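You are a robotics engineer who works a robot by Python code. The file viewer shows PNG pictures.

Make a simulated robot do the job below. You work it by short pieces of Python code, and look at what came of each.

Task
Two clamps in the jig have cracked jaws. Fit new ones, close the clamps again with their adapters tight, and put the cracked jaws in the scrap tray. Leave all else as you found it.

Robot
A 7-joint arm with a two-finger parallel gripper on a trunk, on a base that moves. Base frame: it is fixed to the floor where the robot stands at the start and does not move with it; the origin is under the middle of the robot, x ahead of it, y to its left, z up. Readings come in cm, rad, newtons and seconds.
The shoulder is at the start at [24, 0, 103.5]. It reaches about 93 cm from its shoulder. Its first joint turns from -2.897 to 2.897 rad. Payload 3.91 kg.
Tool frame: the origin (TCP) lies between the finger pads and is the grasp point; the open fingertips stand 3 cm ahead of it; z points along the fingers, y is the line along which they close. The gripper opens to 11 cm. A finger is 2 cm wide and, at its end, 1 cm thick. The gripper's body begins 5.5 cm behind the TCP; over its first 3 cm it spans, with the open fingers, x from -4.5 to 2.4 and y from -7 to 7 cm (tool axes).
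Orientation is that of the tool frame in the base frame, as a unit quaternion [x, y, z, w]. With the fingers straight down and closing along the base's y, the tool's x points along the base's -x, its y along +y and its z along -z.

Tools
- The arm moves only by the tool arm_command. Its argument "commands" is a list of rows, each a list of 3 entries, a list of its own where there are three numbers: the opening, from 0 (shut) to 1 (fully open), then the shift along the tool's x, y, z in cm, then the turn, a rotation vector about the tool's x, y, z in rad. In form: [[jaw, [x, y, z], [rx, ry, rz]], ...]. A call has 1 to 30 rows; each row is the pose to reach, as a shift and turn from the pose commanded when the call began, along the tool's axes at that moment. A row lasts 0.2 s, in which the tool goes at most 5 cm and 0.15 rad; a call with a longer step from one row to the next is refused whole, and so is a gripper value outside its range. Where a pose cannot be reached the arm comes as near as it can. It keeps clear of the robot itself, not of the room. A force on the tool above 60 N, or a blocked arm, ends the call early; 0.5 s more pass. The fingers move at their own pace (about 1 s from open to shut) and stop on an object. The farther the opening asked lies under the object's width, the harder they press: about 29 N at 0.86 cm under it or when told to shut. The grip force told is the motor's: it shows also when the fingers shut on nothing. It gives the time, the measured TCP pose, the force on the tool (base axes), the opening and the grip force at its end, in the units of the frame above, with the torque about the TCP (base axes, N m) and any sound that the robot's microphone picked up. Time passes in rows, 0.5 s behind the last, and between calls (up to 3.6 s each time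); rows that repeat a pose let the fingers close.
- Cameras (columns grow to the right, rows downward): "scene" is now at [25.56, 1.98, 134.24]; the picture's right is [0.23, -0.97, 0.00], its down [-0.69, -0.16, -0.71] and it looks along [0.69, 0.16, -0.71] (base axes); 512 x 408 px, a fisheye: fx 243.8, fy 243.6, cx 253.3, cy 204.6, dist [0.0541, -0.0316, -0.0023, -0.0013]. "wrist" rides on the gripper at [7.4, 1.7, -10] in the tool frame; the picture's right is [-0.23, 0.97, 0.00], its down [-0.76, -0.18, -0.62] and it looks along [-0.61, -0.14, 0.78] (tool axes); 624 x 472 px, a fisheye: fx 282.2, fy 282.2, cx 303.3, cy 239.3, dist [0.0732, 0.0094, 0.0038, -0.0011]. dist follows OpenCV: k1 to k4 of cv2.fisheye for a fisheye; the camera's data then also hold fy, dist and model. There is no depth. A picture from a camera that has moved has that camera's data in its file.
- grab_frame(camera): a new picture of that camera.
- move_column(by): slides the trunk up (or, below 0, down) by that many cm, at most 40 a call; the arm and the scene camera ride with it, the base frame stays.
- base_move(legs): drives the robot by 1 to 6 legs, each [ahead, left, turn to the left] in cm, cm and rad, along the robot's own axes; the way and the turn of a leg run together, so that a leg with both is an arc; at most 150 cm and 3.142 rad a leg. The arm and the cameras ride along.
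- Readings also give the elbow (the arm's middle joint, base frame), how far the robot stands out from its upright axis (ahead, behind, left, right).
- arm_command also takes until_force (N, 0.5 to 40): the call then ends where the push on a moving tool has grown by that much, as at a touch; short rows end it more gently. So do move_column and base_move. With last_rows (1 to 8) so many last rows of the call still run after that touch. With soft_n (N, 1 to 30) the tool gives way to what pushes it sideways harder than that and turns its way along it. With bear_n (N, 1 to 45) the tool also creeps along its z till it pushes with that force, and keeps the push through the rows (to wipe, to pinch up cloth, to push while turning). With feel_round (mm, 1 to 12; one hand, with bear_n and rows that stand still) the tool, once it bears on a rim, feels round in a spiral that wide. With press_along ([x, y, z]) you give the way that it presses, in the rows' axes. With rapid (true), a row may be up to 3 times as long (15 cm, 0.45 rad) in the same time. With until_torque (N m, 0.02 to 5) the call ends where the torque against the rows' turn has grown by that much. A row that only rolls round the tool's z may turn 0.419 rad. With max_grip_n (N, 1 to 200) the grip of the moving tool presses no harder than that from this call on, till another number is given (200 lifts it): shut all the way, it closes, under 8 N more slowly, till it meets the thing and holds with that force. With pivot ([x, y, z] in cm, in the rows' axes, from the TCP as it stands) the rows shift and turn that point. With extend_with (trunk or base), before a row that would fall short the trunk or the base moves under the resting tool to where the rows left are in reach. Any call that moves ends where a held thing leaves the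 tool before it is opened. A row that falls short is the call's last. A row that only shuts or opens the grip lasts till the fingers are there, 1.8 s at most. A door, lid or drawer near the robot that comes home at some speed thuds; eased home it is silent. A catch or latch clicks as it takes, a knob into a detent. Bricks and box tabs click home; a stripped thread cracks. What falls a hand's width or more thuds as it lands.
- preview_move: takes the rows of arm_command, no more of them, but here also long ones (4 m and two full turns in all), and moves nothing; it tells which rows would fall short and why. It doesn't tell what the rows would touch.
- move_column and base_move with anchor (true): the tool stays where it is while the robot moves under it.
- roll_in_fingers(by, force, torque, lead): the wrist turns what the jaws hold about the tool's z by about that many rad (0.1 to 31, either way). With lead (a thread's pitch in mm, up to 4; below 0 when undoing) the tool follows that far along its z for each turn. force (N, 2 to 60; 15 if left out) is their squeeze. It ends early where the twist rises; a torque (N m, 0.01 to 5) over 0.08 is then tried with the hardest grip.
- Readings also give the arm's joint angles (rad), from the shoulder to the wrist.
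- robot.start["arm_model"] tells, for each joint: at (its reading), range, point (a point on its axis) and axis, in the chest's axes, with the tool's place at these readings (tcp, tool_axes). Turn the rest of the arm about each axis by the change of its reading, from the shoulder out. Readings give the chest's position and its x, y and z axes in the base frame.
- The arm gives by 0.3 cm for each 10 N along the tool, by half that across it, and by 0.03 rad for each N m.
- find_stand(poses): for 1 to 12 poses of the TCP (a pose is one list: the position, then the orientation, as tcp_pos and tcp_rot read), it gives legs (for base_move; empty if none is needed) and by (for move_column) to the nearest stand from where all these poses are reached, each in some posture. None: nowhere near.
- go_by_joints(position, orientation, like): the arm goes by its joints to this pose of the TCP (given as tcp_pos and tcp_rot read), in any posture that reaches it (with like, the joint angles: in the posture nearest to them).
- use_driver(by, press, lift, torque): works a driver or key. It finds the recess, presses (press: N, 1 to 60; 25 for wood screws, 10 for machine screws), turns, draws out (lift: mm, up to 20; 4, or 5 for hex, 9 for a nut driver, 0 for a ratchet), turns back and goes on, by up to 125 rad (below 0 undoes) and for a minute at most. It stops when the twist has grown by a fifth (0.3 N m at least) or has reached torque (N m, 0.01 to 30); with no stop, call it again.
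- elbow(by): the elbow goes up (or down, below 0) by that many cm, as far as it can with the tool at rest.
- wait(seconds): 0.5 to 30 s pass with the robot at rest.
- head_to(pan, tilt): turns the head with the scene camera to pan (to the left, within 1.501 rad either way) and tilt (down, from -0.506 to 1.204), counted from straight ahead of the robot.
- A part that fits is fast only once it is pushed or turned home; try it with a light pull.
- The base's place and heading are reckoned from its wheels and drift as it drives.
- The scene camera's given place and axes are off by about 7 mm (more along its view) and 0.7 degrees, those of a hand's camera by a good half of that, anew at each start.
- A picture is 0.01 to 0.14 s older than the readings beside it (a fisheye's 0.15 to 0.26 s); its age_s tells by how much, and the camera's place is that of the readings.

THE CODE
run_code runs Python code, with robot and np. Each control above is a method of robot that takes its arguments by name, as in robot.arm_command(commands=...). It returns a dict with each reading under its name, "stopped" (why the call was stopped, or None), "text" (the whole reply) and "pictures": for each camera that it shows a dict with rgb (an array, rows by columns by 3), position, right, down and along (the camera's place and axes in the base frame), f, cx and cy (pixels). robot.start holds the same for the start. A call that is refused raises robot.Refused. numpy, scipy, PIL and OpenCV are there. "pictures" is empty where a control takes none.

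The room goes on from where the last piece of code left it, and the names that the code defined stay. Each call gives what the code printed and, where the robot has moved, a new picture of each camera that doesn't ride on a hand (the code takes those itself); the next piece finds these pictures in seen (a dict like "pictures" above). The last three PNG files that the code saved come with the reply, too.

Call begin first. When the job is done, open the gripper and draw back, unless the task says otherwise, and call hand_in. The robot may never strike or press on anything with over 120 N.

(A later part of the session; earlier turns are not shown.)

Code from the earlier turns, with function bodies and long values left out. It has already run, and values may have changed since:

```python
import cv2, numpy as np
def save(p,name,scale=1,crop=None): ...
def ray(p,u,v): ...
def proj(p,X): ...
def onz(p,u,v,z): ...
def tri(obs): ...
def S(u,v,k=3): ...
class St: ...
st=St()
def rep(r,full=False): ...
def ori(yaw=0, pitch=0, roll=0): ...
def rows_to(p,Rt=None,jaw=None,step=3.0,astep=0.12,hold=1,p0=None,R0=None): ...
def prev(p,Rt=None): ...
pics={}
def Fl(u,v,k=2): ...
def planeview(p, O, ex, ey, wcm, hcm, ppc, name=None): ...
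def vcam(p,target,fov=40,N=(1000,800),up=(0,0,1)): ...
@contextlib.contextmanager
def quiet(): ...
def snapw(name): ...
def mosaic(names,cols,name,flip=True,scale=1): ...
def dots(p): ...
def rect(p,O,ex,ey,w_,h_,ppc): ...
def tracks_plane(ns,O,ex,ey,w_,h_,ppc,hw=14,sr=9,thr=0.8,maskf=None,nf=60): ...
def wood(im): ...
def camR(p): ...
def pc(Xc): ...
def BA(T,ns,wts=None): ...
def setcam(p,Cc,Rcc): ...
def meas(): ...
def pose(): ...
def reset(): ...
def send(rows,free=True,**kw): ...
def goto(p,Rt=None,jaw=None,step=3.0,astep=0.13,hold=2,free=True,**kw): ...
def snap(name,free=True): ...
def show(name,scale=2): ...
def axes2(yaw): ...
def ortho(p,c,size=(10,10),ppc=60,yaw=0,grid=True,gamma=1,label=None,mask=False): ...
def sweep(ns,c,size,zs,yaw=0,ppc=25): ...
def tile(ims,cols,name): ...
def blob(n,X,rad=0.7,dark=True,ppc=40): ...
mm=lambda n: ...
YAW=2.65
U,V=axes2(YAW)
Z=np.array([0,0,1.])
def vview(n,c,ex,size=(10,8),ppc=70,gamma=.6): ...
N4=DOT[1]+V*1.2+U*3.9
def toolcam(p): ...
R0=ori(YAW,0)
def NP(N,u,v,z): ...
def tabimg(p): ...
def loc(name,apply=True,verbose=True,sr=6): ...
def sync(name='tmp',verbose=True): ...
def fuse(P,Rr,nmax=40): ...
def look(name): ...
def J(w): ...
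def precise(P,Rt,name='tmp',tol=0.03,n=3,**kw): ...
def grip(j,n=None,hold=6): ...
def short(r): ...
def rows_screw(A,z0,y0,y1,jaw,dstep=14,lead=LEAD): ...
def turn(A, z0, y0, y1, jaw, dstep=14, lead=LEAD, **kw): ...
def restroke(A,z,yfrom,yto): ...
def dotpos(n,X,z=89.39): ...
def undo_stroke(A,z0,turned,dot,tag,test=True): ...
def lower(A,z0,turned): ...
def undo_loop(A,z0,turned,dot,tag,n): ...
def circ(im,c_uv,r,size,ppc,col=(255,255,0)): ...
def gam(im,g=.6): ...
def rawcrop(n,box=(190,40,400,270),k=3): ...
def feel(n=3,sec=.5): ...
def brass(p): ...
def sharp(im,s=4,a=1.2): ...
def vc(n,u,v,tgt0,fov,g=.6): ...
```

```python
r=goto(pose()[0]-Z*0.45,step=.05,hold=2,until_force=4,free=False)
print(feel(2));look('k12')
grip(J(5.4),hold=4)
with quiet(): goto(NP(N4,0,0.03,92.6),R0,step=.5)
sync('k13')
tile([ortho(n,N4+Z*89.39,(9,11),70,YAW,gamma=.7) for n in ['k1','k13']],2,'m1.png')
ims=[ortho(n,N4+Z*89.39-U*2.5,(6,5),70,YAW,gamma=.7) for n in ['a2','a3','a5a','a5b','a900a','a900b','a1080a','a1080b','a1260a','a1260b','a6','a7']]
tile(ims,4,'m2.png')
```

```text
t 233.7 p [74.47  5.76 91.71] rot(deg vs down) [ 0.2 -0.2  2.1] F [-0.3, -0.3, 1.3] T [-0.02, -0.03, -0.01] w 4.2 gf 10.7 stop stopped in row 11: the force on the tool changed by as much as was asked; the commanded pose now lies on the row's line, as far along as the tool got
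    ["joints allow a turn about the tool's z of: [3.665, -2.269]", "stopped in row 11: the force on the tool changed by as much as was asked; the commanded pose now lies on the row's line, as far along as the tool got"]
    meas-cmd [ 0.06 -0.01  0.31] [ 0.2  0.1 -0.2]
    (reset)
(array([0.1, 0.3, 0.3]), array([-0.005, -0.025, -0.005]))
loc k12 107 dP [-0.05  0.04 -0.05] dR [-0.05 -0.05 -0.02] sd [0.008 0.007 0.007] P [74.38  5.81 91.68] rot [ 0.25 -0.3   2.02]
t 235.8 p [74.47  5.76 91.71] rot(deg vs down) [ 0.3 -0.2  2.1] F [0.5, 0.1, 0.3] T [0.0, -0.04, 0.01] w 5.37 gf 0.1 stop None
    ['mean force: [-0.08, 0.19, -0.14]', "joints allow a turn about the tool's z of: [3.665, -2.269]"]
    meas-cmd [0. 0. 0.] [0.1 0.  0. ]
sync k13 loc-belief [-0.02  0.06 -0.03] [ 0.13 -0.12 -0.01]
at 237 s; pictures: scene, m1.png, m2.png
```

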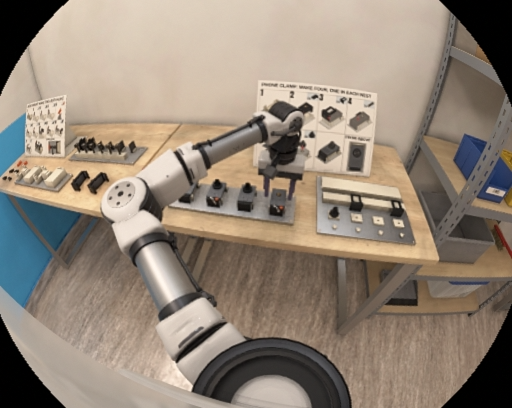

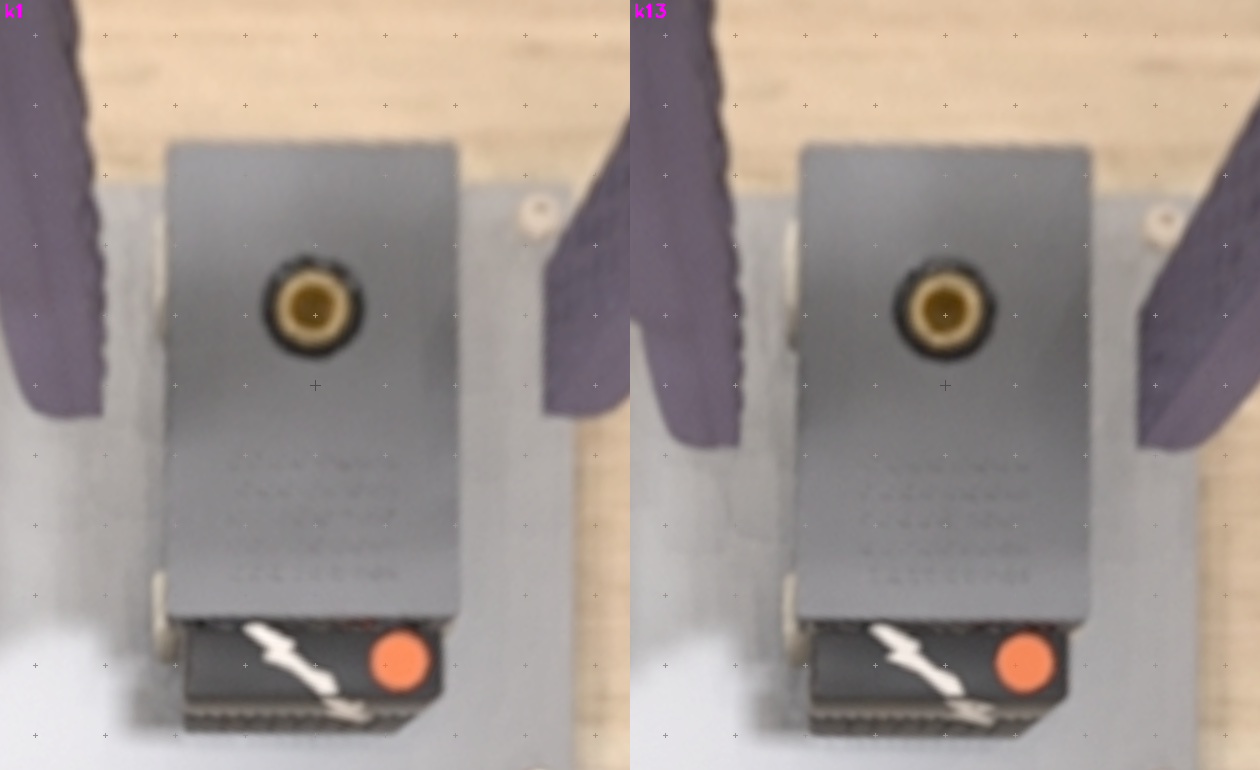

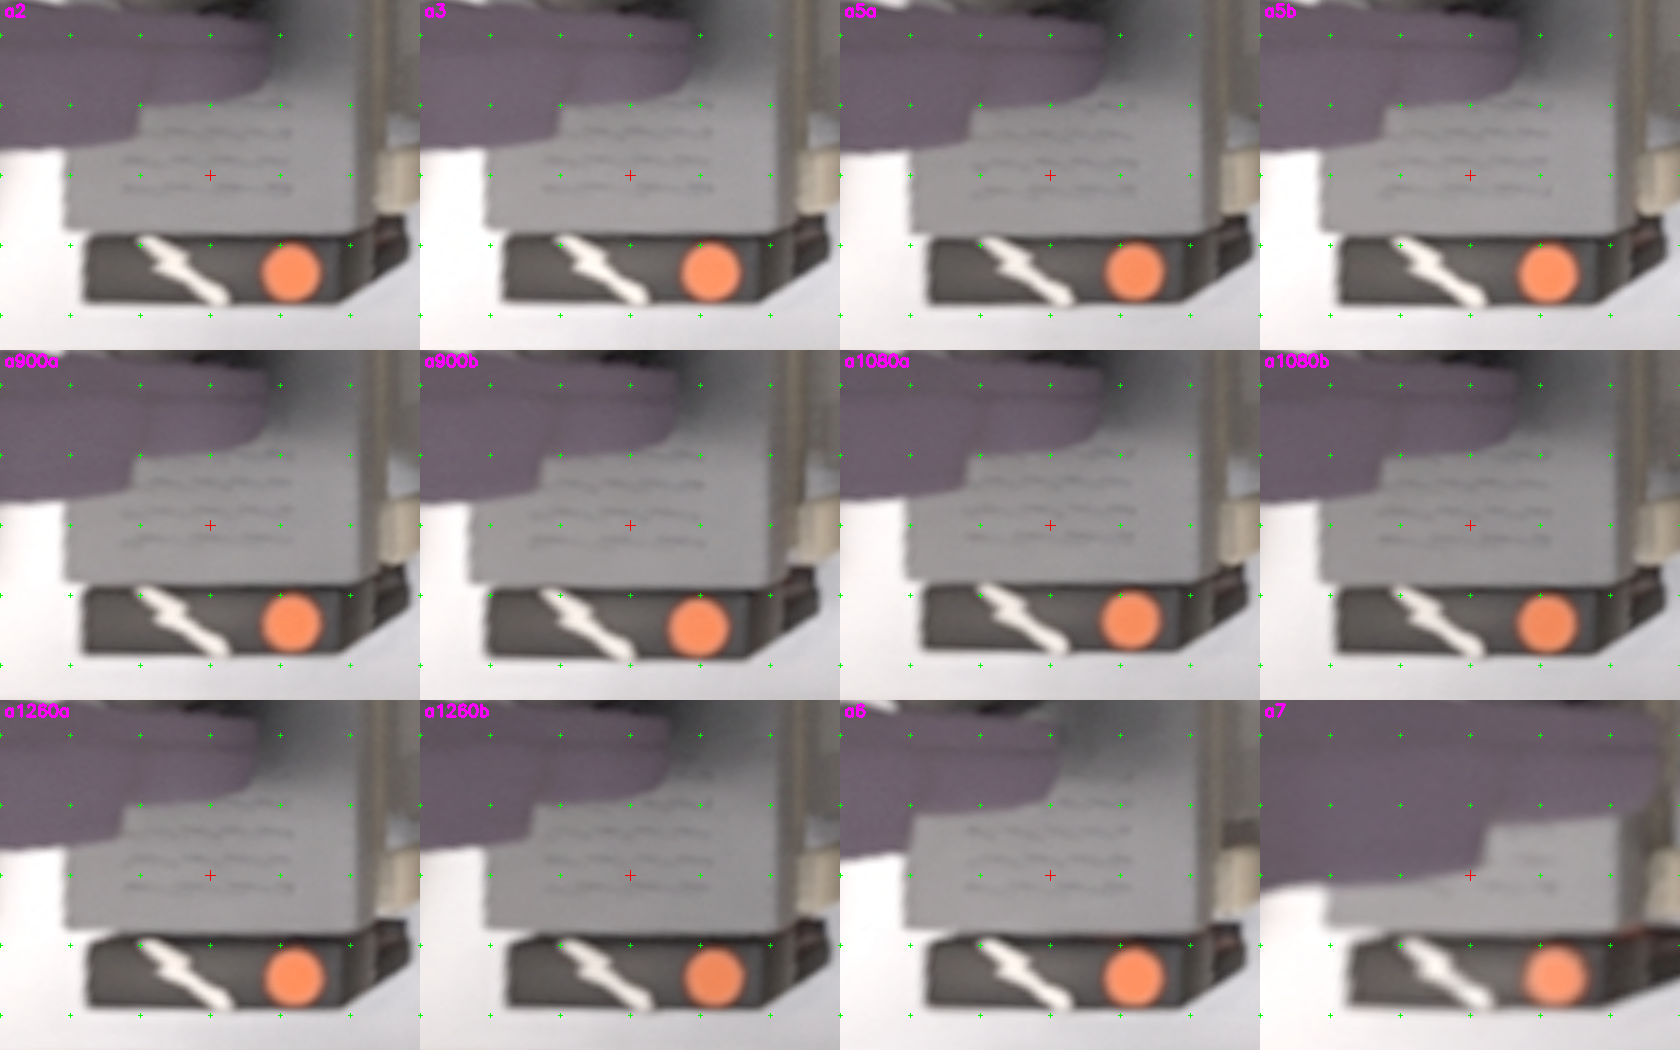

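```python
precise(NP(N4,0,0.02,92.05),ori(2.3),'k14',n=1,step=.3)
grip(0,4,hold=12)
look('k15')
r=goto(pose()[0]+Z*0.35,step=.05,free=False)
look('k16');print(feel(2))
for n in ['k14','k15','k16']: print(n,brass(pics[n]),[c for c,a in dots(pics[n]) if a>150])
tile([rawcrop(n) for n in ['k15','k16']],2,'m1.png')
```

```text
sync k14 loc-belief [-0.02 -0.07 -0.02] [-0.33  0.11  0.22]
t 237.9 p [74.56  5.69 92.  ] rot(deg vs down) [-0.3  0.1  2.5] F [-0.4, 0.7, -0.8] T [0.01, 0.0, 0.0] w 5.37 gf 0.0 stop None
    ['mean force: [-0.08, -0.19, -0.19]', "joints allow a turn about the tool's z of: [3.665, -2.269]"]
t 241.7 p [74.56  5.73 92.01] rot(deg vs down) [-0.3  0.1  2.5] F [-1.7, 0.5, -0.2] T [0.04, -0.02, 0.01] w 4.21 gf 3.2 stop None
    ['mean force: [0.09, 0.35, 0.06]', "joints allow a turn about the tool's z of: [3.665, -2.269]"]
    meas-cmd [ 0.06 -0.03 -0.01] [-0. -0. -0.]
loc k15 109 dP [-0.01 -0.02 -0.06] dR [-0.05 -0.05 -0.03] sd [0.008 0.007 0.007] P [74.51  5.79 92.04] rot [-0.29  0.11  2.56]
t 243.6 p [74.56  5.76 92.25] rot(deg vs down) [-0.3  0.1  2.5] F [0.5, 0.4, -1.0] T [0.02, 0.02, -0.04] w 4.21 gf 3.3 stop None
    ['mean force: [0.34, -0.25, -0.58]', "joints allow a turn about the tool's z of: [3.84, -2.269]"]
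    meas-cmd [ 0.06  0.   -0.12] [-0. -0. -0.]
loc k16 114 dP [-0.02  0.    0.05] dR [ 0.02 -0.    0.01] sd [0.008 0.007 0.007] P [74.51  5.79 92.37] rot [-0.29  0.11  2.55]
(array([-0.02,  0.02, -0.23]), array([ 0.035,  0.01 , -0.005]))
k14 (array([305.1 , 219.43]), np.uint64(311)) [array([256.32, 136.86])]
k15 (array([303.4 , 219.65]), np.uint64(311)) [array([252.82, 137.38])]
k16 (array([303.32, 219.7 ]), np.uint64(304)) [array([252.8 , 137.34])]
at 245 s; pictures: scene, m1.png
```

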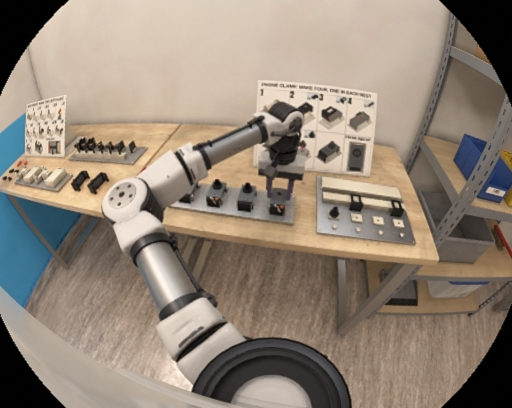

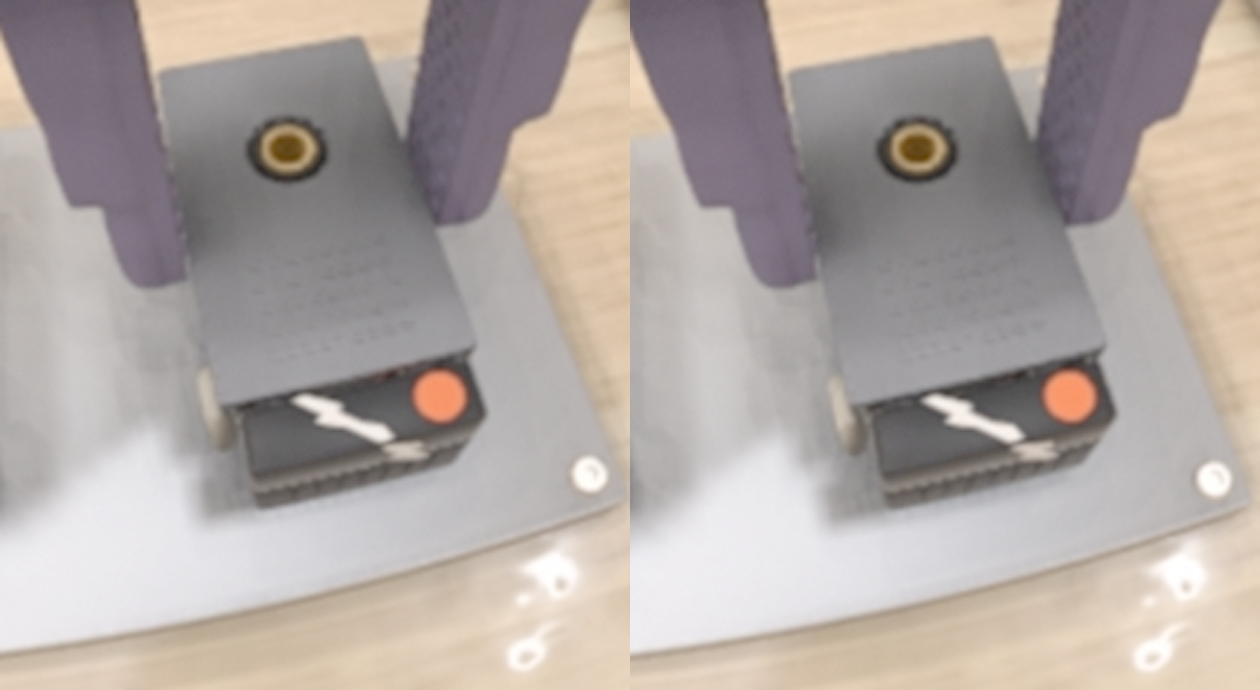

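```python
with quiet():
    r=goto(pose()[0]-Z*0.33,step=.05,free=False)
    grip(J(5.2),hold=3)
precise(NP(N4,0,0.02,91.72),ori(2.5),'k17',n=1,step=.2)
with quiet(): grip(0,25)
P0_,R0_=pose()
for dz in (-.15,-.3,-.45,-.3,-.1,0.05,.12,.2,.28,.36):
    with quiet(): r=goto(P0_+Z*dz,R0_,step=.05,hold=4,free=False); o=look('k18')
    print(dz,'z',o[0][2].round(3),'F',r['mean force'],'T',r['torque'],r.get('heard'),brass(pics['k18'])[0])
```

```text
sync k17 loc-belief [0.02 0.09 0.06] [0.2  0.2  0.05]
t 248.8 p [74.58  5.94 91.72] rot(deg vs down) [0.1 0.2 2.5] F [0.7, 0.4, -0.2] T [0.0, -0.01, 0.0] w 5.24 gf 0.0 stop None
    ['mean force: [0.07, 0.19, 0.0]', "joints allow a turn about the tool's z of: [3.665, -2.269]"]
-0.15 z 91.783 F [0.59, -0.23, 4.37] T [0.02, -0.01, -0.01] None [303.4  221.71]
-0.3 z 91.779 F [0.56, -0.3, 6.27] T [0.0, 0.0, 0.01] None [303.42 221.67]
-0.45 z 91.778 F [0.99, -1.98, 8.57] T [0.0, 0.02, 0.04] None [303.34 221.69]
-0.3 z 91.78 F [0.26, 0.13, 8.29] T [0.06, 0.08, 0.0] None [303.46 221.71]
-0.1 z 91.783 F [0.89, -0.61, 4.17] T [0.03, 0.0, 0.0] None [303.47 221.68]
0.05 z 91.792 F [-0.2, 0.0, 0.4] T [-0.02, 0.0, 0.0] None [303.46 221.72]
0.12 z 91.883 F [-0.04, -0.41, -0.14] T [-0.02, 0.0, -0.02] None [303.37 221.62]
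0.2 z 91.97 F [-0.17, 0.16, 0.3] T [-0.04, 0.0, 0.02] None [303.44 221.68]
0.28 z 92.053 F [0.13, 0.12, -0.33] T [0.02, -0.02, 0.0] None [303.45 221.71]
0.36 z 92.049 F [-0.04, -0.24, -0.66] T [-0.01, -0.05, -0.03] None [303.41 221.67]
at 266 s; pictures: scene
```

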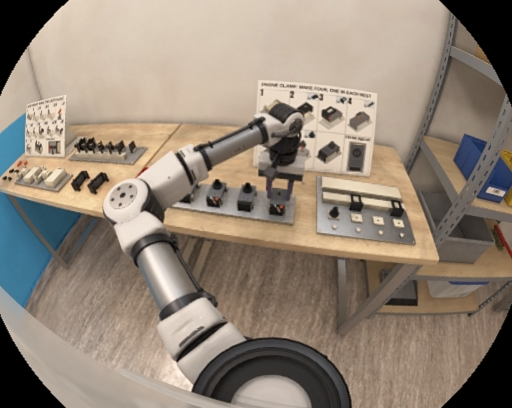

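```python
with quiet():
    goto(P0_,R0_,step=.08,free=False)
    grip(J(5.6),hold=3)
    goto(NP(N4,0,0,98),R0,step=1.5,jaw=1)
    goto(NP(N4,0,-1,99),ori(YAW+80,15))
    goto([74,4,95],ori(92.5,42),hold=3)
sync('v1')
prev([76,5,96],ori(150,25))
print(st.r['joint angles'])
tile([gam(sharp(vcam(pics['v1'],N4+Z*88.5,38,(1200,800))['rgb'],6),.55)],1,'m1.png')
```

```text
sync v1 loc-belief [ 0.04 -0.    0.11] [-0.17 -0.34  0.02]
would fall short: row 9 (row 9: joint 2, 7 at its end (1 is at the shoulder); short by 0.1 cm and 0.14 rad; another posture of the arm reaches the last pose; with extend_with the robot looks for a place from which the rows are in reach)
[-0.654, 2.046, 1.813, 1.735, -1.623, -1.897, -2.564]
at 275 s; pictures: scene, m1.png
```

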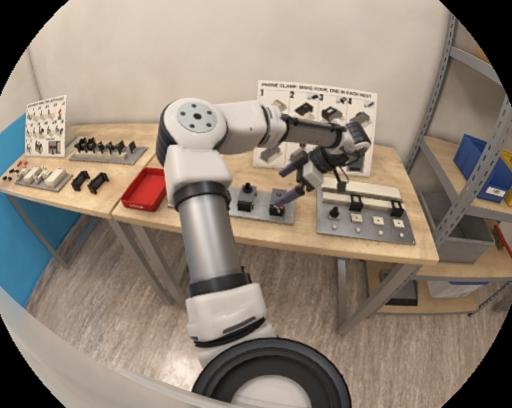

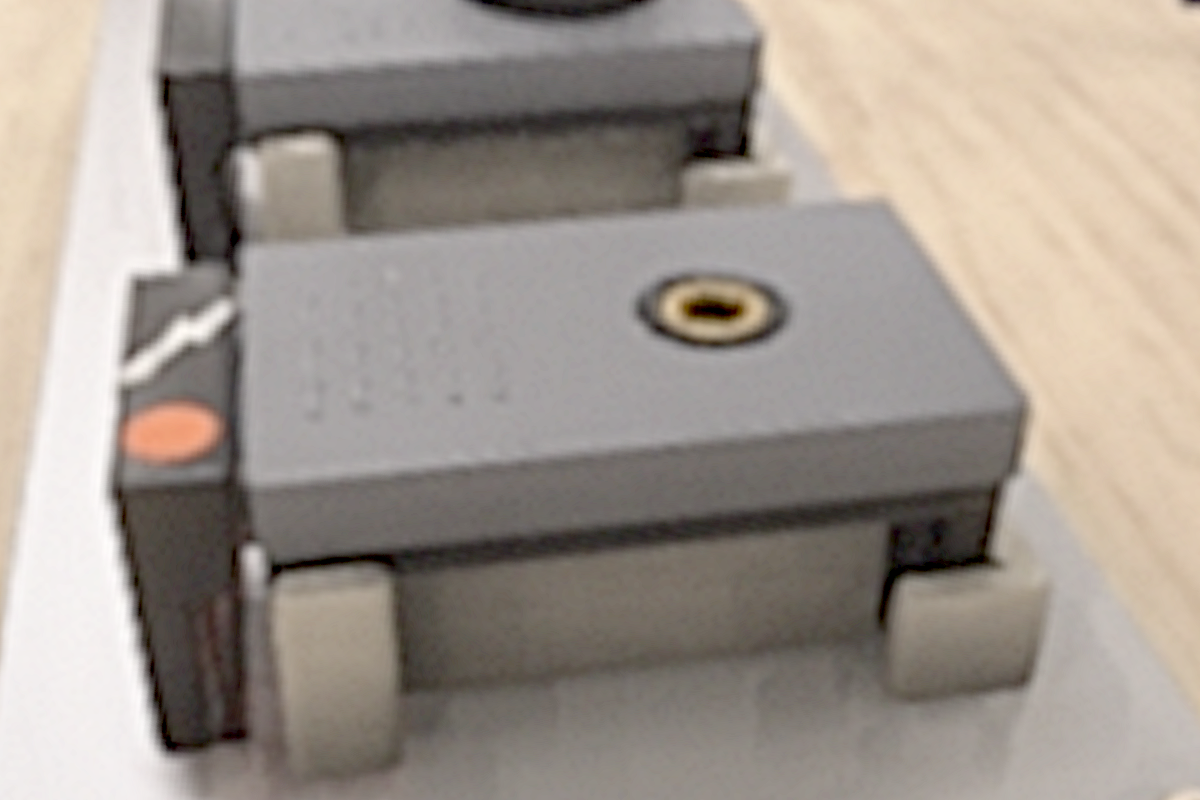

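```python
with quiet():
    goto([74,4,100],ori(70,15))
    goto([75,7,100],ori(-40,0))
    goto([76,8,100],ori(-150,0))
    r=goto([76.5,8.5,95.5],ori(-172,15),hold=3)
rep(r)
sync('v2')
print(st.r['joint angles'])
tile([gam(sharp(vcam(pics['v2'],N4+Z*88.5+U*2+V*3,55,(1200,800))['rgb'],6),.55)],1,'m1.png')
```

```text
t 284.7 p [76.61  8.43 95.36] rot(deg vs down) [ -23.    -1.2 -170.7] F [0.9, 0.6, -0.7] T [0.05, -0.02, -0.02] w 10.96 gf 0.0 stop None
    ['mean force: [0.08, -0.07, 0.16]', "joints allow a turn about the tool's z of: [0.524, -5.585]"]
sync v2 loc-belief [-0.03 -0.06 -0.16] [ 0.17  0.33 -0.13]
[-0.869, 1.808, 1.546, 1.395, -1.969, -1.843, 2.438]
at 285 s; pictures: scene, m1.png
```

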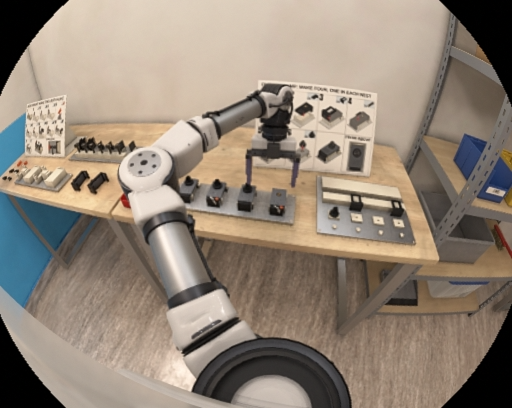

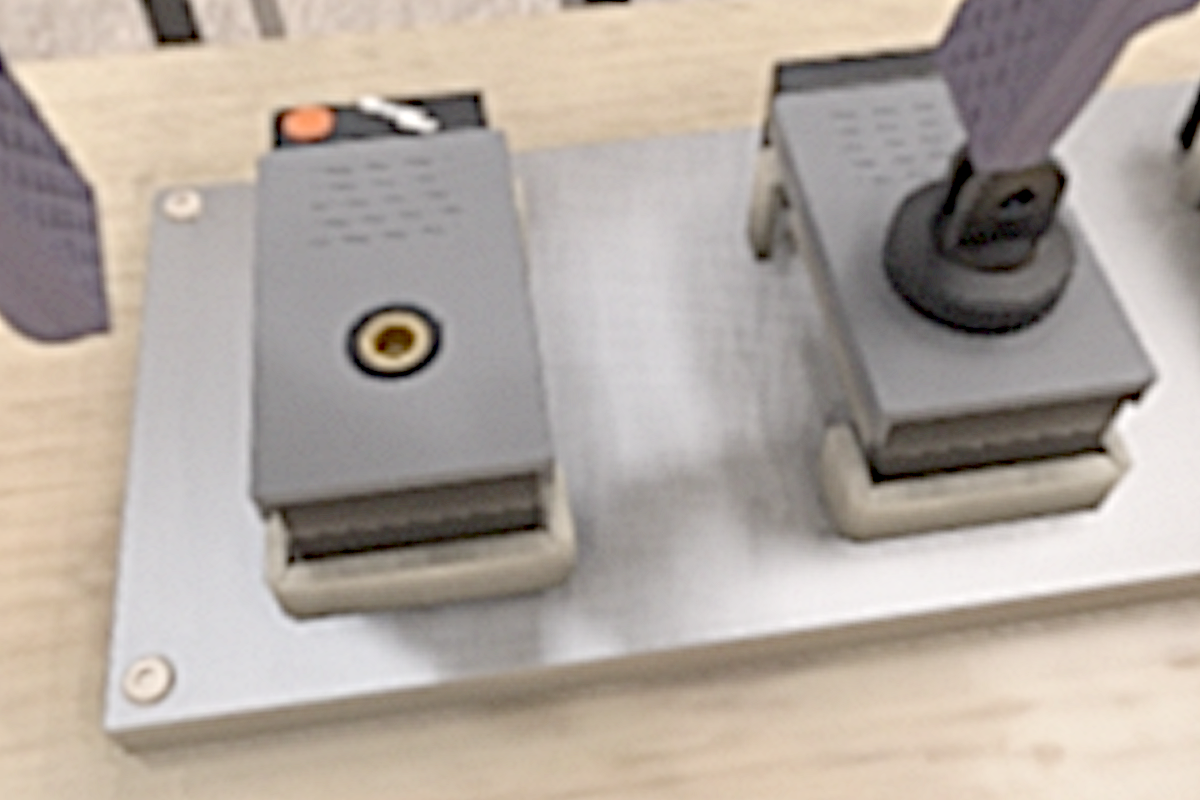

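```python
with quiet():
    goto(pose()[0]+Z*4.5,step=1.5)
    goto([75,6,100],ori(-90,0),jaw=J(5.6))
    goto(NP(N4,0,0,97),R0)
precise(NP(N4,0,0.03,93.2),R0,'k19',n=1)
precise(NP(N4,0,0.03,91.72),R0,'k19',n=1,step=.4)
with quiet(): grip(0,29)
P0_,R0_=pose()
def stepto(du,dv,dz,Rr=None,name='k20',hold=4):
    with quiet(): r=goto(P0_+U*du+V*dv+Z*dz,Rr or R0_,step=.05,astep=.008,hold=hold,free=False); o=look(name)
    d=o[0]-P0_
    print((du,dv,dz),'d',np.array([d@U,d@V,d[2]]).round(2),'rot',np.degrees((o[1]*R0_.inv()).as_rotvec()).round(1),'F',r['mean force'],'T',r['torque'],r.get('heard'),r['stopped'],brass(pics[name])[0],[c for c,a in dots(pics[name]) if a>150],'w',r['grip_width'])
    return r
for du in (0,-.1,-.2,-.3,-.4):
    r=stepto(du,0,0)
    if abs(r['mean force'][0])>5: break
```

```text
sync k19 loc-belief [-0.15 -0.01 -0.09] [ 0.02  0.   -0.1 ]
t 292.9 p [74.4   5.63 93.06] rot(deg vs down) [0.  0.  2.4] F [0.4, -0.8, -0.8] T [-0.03, -0.01, 0.01] w 5.56 gf 0.1 stop None
    ['mean force: [0.19, 0.08, -0.12]', "joints allow a turn about the tool's z of: [3.665, -2.269]"]
sync k19 loc-belief [0.14 0.05 0.08] [-0.   -0.03 -0.09]
t 294.4 p [74.76  5.89 91.72] rot(deg vs down) [0.  0.  2.4] F [0.5, -0.1, 0.4] T [0.01, 0.0, 0.0] w 5.56 gf 0.1 stop None
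    ['mean force: [0.16, -0.03, 0.24]', "joints allow a turn about the tool's z of: [3.665, -2.269]"]
(0, 0, 0) d [ 0.   -0.02 -0.  ] rot [-0. -0.  0.] F [0.09, -0.36, 0.05] T [-0.04, -0.04, 0.0] None None [302.82 219.63] [array([250.59, 136.38])] w 4.17
(-0.1, 0, 0) d [-0.07 -0.04 -0.  ] rot [-0.  -0.1  0. ] F [0.96, 0.15, 0.12] T [0.04, -0.03, 0.03] None None [302.84 219.63] [array([251.24, 137.66])] w 4.17
(-0.2, 0, 0) d [-0.1  -0.01  0.01] rot [-0.2 -0.3  0. ] F [3.07, -2.14, -0.16] T [-0.03, -0.14, 0.03] None None [302.76 219.9 ] [array([250.91, 137.98])] w 4.17
(-0.3, 0, 0) d [-0.13 -0.01  0.02] rot [-0.2 -0.5  0.1] F [6.36, -2.19, 0.07] T [-0.05, -0.24, 0.0] None None [302.78 219.75] [array([250.94, 138.18])] w 4.17
at 302 s; pictures: scene
```

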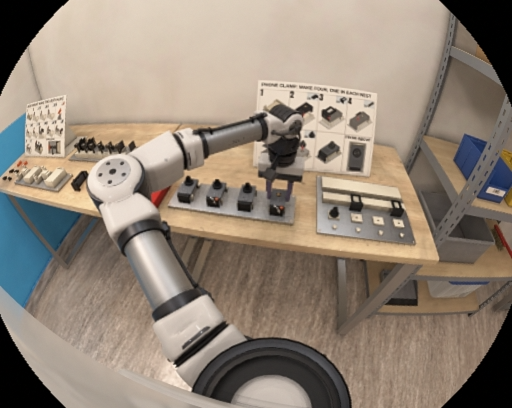

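```python
for dz in (.08,.16,.24,.32,.42):
    r=stepto(-.3,0,dz)
    if abs(brass(pics['k20'])[0][1]-219.7)>1.2: break
tile([rawcrop(n) for n in ['k19','k20']],2,'m1.png')
```

```text
(-0.3, 0, 0.08) d [-0.13 -0.02  0.04] rot [-0.1 -0.5  0.1] F [5.62, -0.69, -0.1] T [0.03, -0.26, -0.01] None None [302.76 219.83] [array([251.1 , 137.71])] w 4.17
(-0.3, 0, 0.16) d [-0.13 -0.02  0.07] rot [-0.1 -0.5  0.1] F [5.43, 0.14, 0.05] T [0.03, -0.28, -0.01] None None [302.75 219.73] [array([251.14, 137.57])] w 4.17
(-0.3, 0, 0.24) d [-0.13 -0.02  0.1 ] rot [-0.1 -0.5  0.1] F [5.3, -0.17, -0.58] T [-0.01, -0.31, 0.01] None None [302.63 219.9 ] [array([251.14, 137.63])] w 4.17
(-0.3, 0, 0.32) d [-0.13 -0.03  0.16] rot [-0.  -0.5  0.1] F [5.98, -0.1, -1.47] T [-0.04, -0.22, 0.02] None None [302.85 219.78] [array([251.14, 137.63])] w 4.17
(-0.3, 0, 0.42) d [-0.27 -0.01  0.4 ] rot [0. 0. 0.] F [0.39, -0.01, -0.04] T [0.03, 0.03, 0.01] pop None [302.57 218.53] [array([252.73, 136.84])] w 4.17
at 308 s; pictures: scene, m1.png
```

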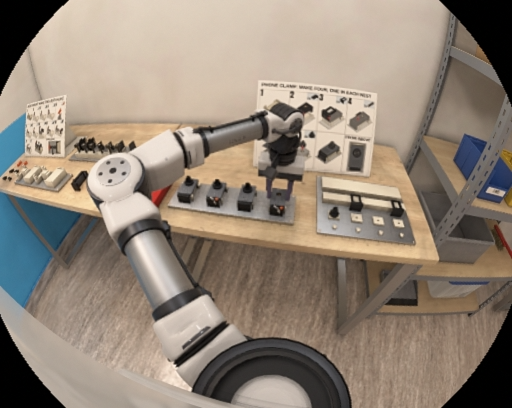

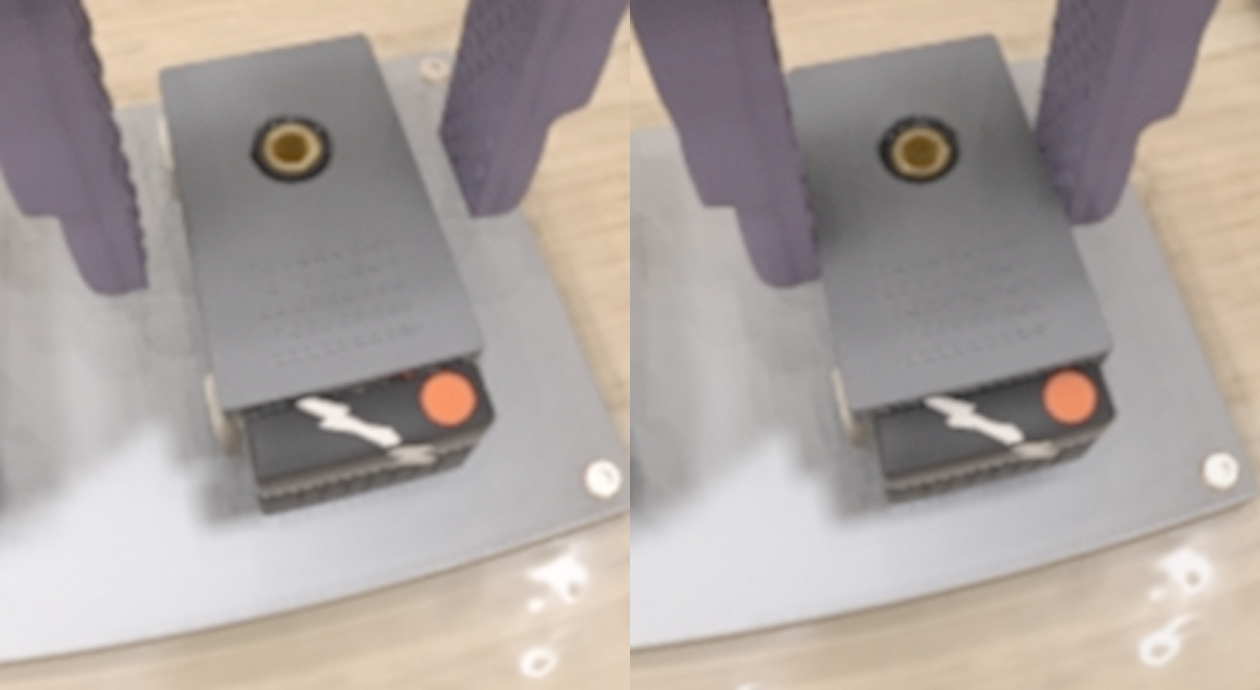

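```python
r=stepto(-.2,0,.7,name='k21')
r=stepto(-.15,0,1.1,name='k22')
tile([rawcrop(n) for n in ['k20','k21','k22']],3,'m1.png')
```

```text
(-0.2, 0, 0.7) d [-0.28 -0.01  0.71] rot [-0. -0.  0.] F [0.41, 0.17, -0.02] T [-0.03, 0.05, 0.01] None None [303.41 216.74] [array([254.98, 136.69])] w 4.17
(-0.15, 0, 1.1) d [-0.16  0.02  1.12] rot [-0.  0.  0.] F [0.35, 0.19, -0.41] T [-0.01, 0.0, 0.01] None None [302.67 214.05] [array([255.04, 132.49])] w 4.17
at 313 s; pictures: scene, m1.png
```

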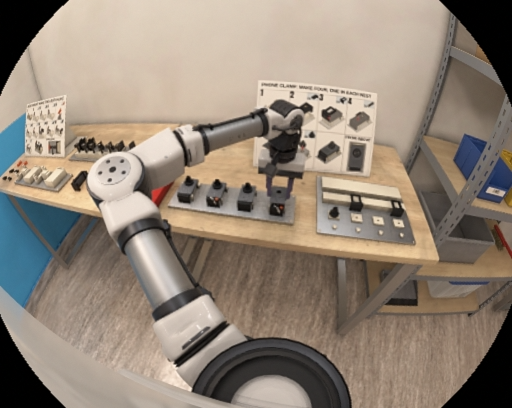

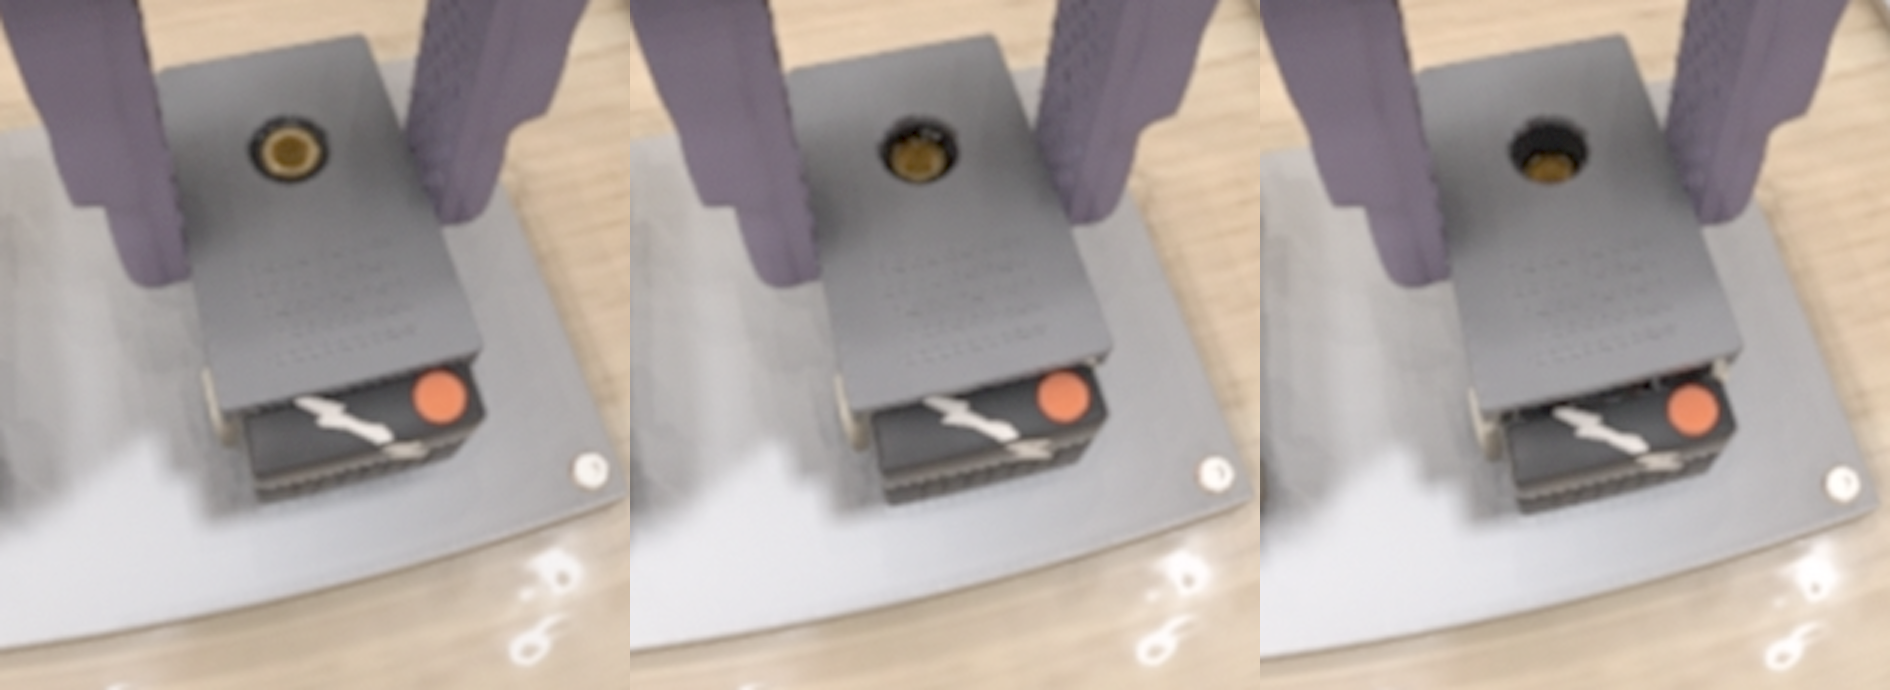

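```python
print(P0_)
COV4grasp=(P0_.copy(),R0_)
with quiet():
    goto(P0_+Z*4,R0_,step=.6)
    PC=NP(N4,10.3,3.5,0)
    goto(PC+Z*95.5,R0,hold=3)
sync('o1')
precise(PC+Z*88.9,R0,'k23',n=1,step=1.2)
r=goto(PC+Z*88.1,R0,step=.06,until_force=2.5,free=False)
look('k24')
grip(J(5.6),hold=4)
with quiet():
    goto(PC+Z*95,R0,step=1.5)
    goto(NP(N4,4,1,95.5),ori(YAW,-12),jaw=J(8),hold=3)
sync('o2')
with quiet(): goto(NP(N4,-1,0,94.2),R0,hold=3)
sync('o3')
tile([ortho(n,N4+Z*89.0-U*.5,(7,10),90,YAW,gamma=.5) for n in ['o2','o3']],2,'m1.png');show('o2')
```

```text
[74.67   5.891 91.803]
sync o1 loc-belief [-0.17  0.13  0.15] [-0.   -0.02 -0.14]
sync k23 loc-belief [ 0.13 -0.09 -0.18] [-0.01 -0.05  0.36]
t 318.0 p [84.75  9.75 88.69] rot(deg vs down) [ 0.  -0.1  2.9] F [-0.3, -0.3, 0.5] T [0.01, -0.01, 0.0] w 4.17 gf 28.3 stop None
    ['mean force: [0.25, 0.15, 0.1]', "joints allow a turn about the tool's z of: [3.491, -2.618]"]
t 320.8 p [84.68  9.69 88.26] rot(deg vs down) [ 0.  -0.1  2.5] F [0.2, 0.0, 1.0] T [0.02, -0.01, -0.04] w 4.17 gf 29.5 stop stopped in row 12: the force on the tool changed by as much as was asked; the commanded pose now lies on the row's line, as far along as the tool got
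    ["joints allow a turn about the tool's z of: [3.491, -2.443]", "stopped in row 12: the force on the tool changed by as much as was asked; the commanded pose now lies on the row's line, as far along as the tool got"]
    meas-cmd [ 0.03 -0.1   0.16] [ 0.  -0.1 -0.1]
    (reset)
loc k24 125 dP [-0.    0.04 -0.  ] dR [ 0.02  0.09 -0.03] sd [0.004 0.005 0.003] P [84.67  9.75 88.3 ] rot [-0.03 -0.01  2.51]
t 322.2 p [84.68  9.69 88.26] rot(deg vs down) [ 0.  -0.1  2.5] F [-0.6, 0.6, -0.4] T [-0.01, 0.01, 0.01] w 5.68 gf 0.1 stop None
    ['mean force: [0.02, -0.04, -0.04]', "joints allow a turn about the tool's z of: [3.491, -2.443]"]
    meas-cmd [0. 0. 0.] [0. 0. 0.]
sync o2 loc-belief [-0.01  0.15  0.03] [-0.11  0.24 -0.  ]
sync o3 loc-belief [-0.06 -0.18  0.11] [ 0.16 -0.24 -0.1 ]
at 326 s; pictures: scene, m1.png, o2.png
```

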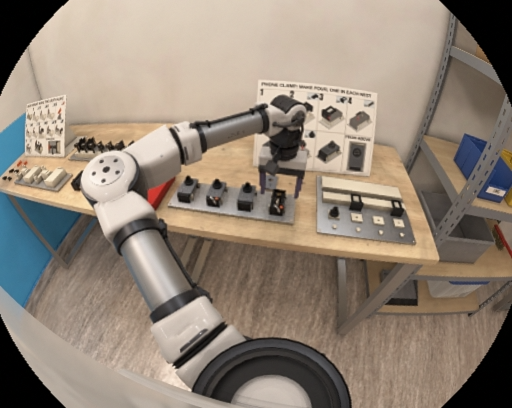

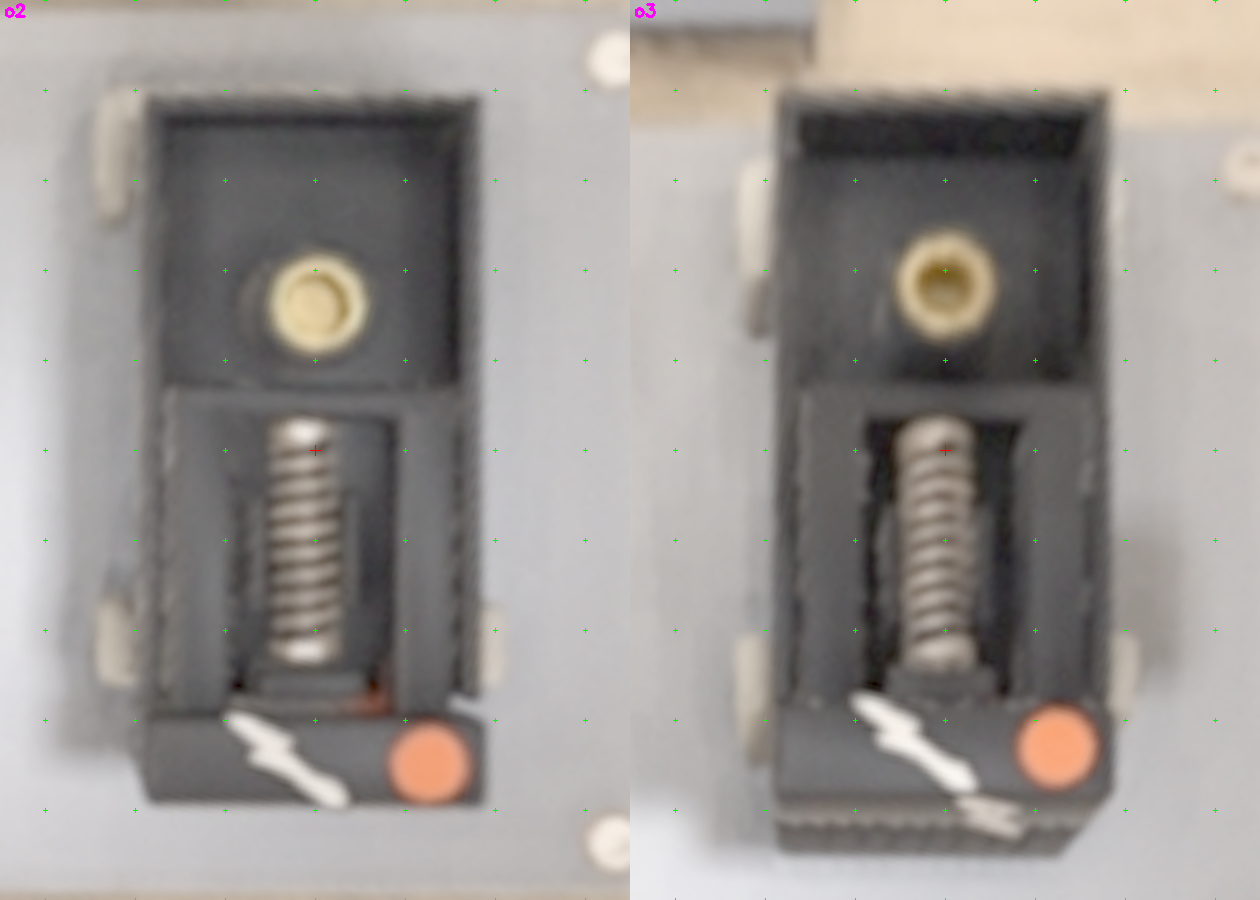

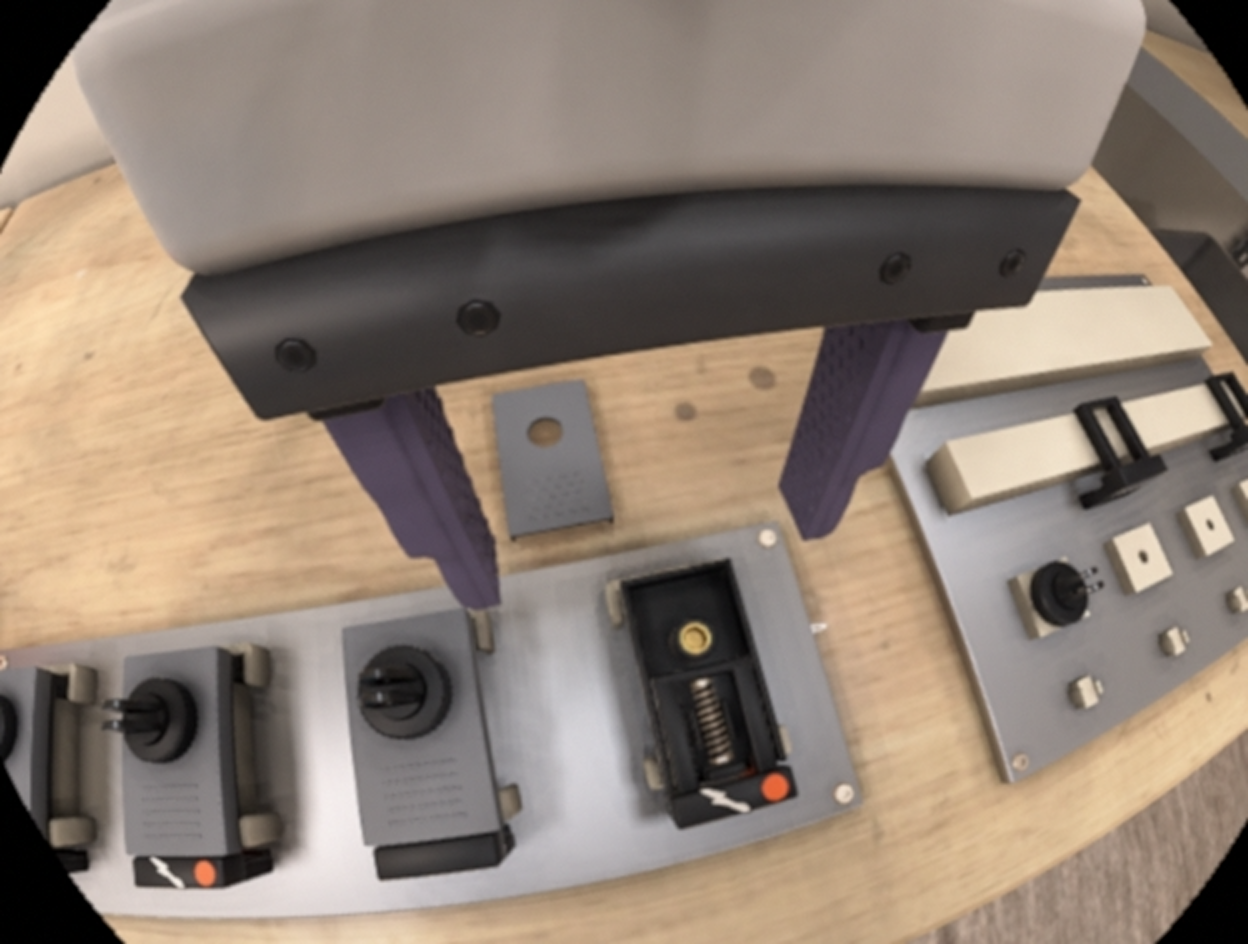

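```python
with quiet():
    goto(NP(N4,0,0,98),ori(YAW+30),jaw=1)
    goto(NP(N4,0.5,1.5,96.5),ori(YAW+90,-8),hold=3)
sync('o4')
with quiet():
    goto(NP(N4,0,-1.5,95.2),ori(YAW+90,38),hold=3)
sync('o5')
tile([ortho(n,N4+Z*89.1-U*.5,(7,10),85,YAW,gamma=.5) for n in ['o2','o4','o5']],3,'m1.png')
tile([gam(sharp(vcam(pics['o5'],N4+Z*88.8,36,(1200,800))['rgb'],6),.5)],1,'m2.png')
ON=['o2','o3','o4','o5']
for nm,u,v,sz in [('spring',-1.5,0.05,(.7,2.0)),('brass',1.1,0,(1.4,1.4)),('dot',-3.95,-1.2,(1,1))]:
    print(nm,sweep(ON,NP(N4,u,v,0),sz,np.arange(88.3,89.8,.03),YAW,ppc=40))
```

```text
sync o4 loc-belief [ 0.07 -0.02 -0.11] [0.01 0.08 0.46]
sync o5 loc-belief [0.   0.13 0.09] [ 0.01  0.   -0.23]
spring (np.float64(88.99), np.float64(0.68), 4)
brass (np.float64(89.41), np.float64(0.75), 4)
dot (np.float64(89.38), np.float64(0.8), 4)
at 332 s; pictures: scene, m1.png, m2.png
```

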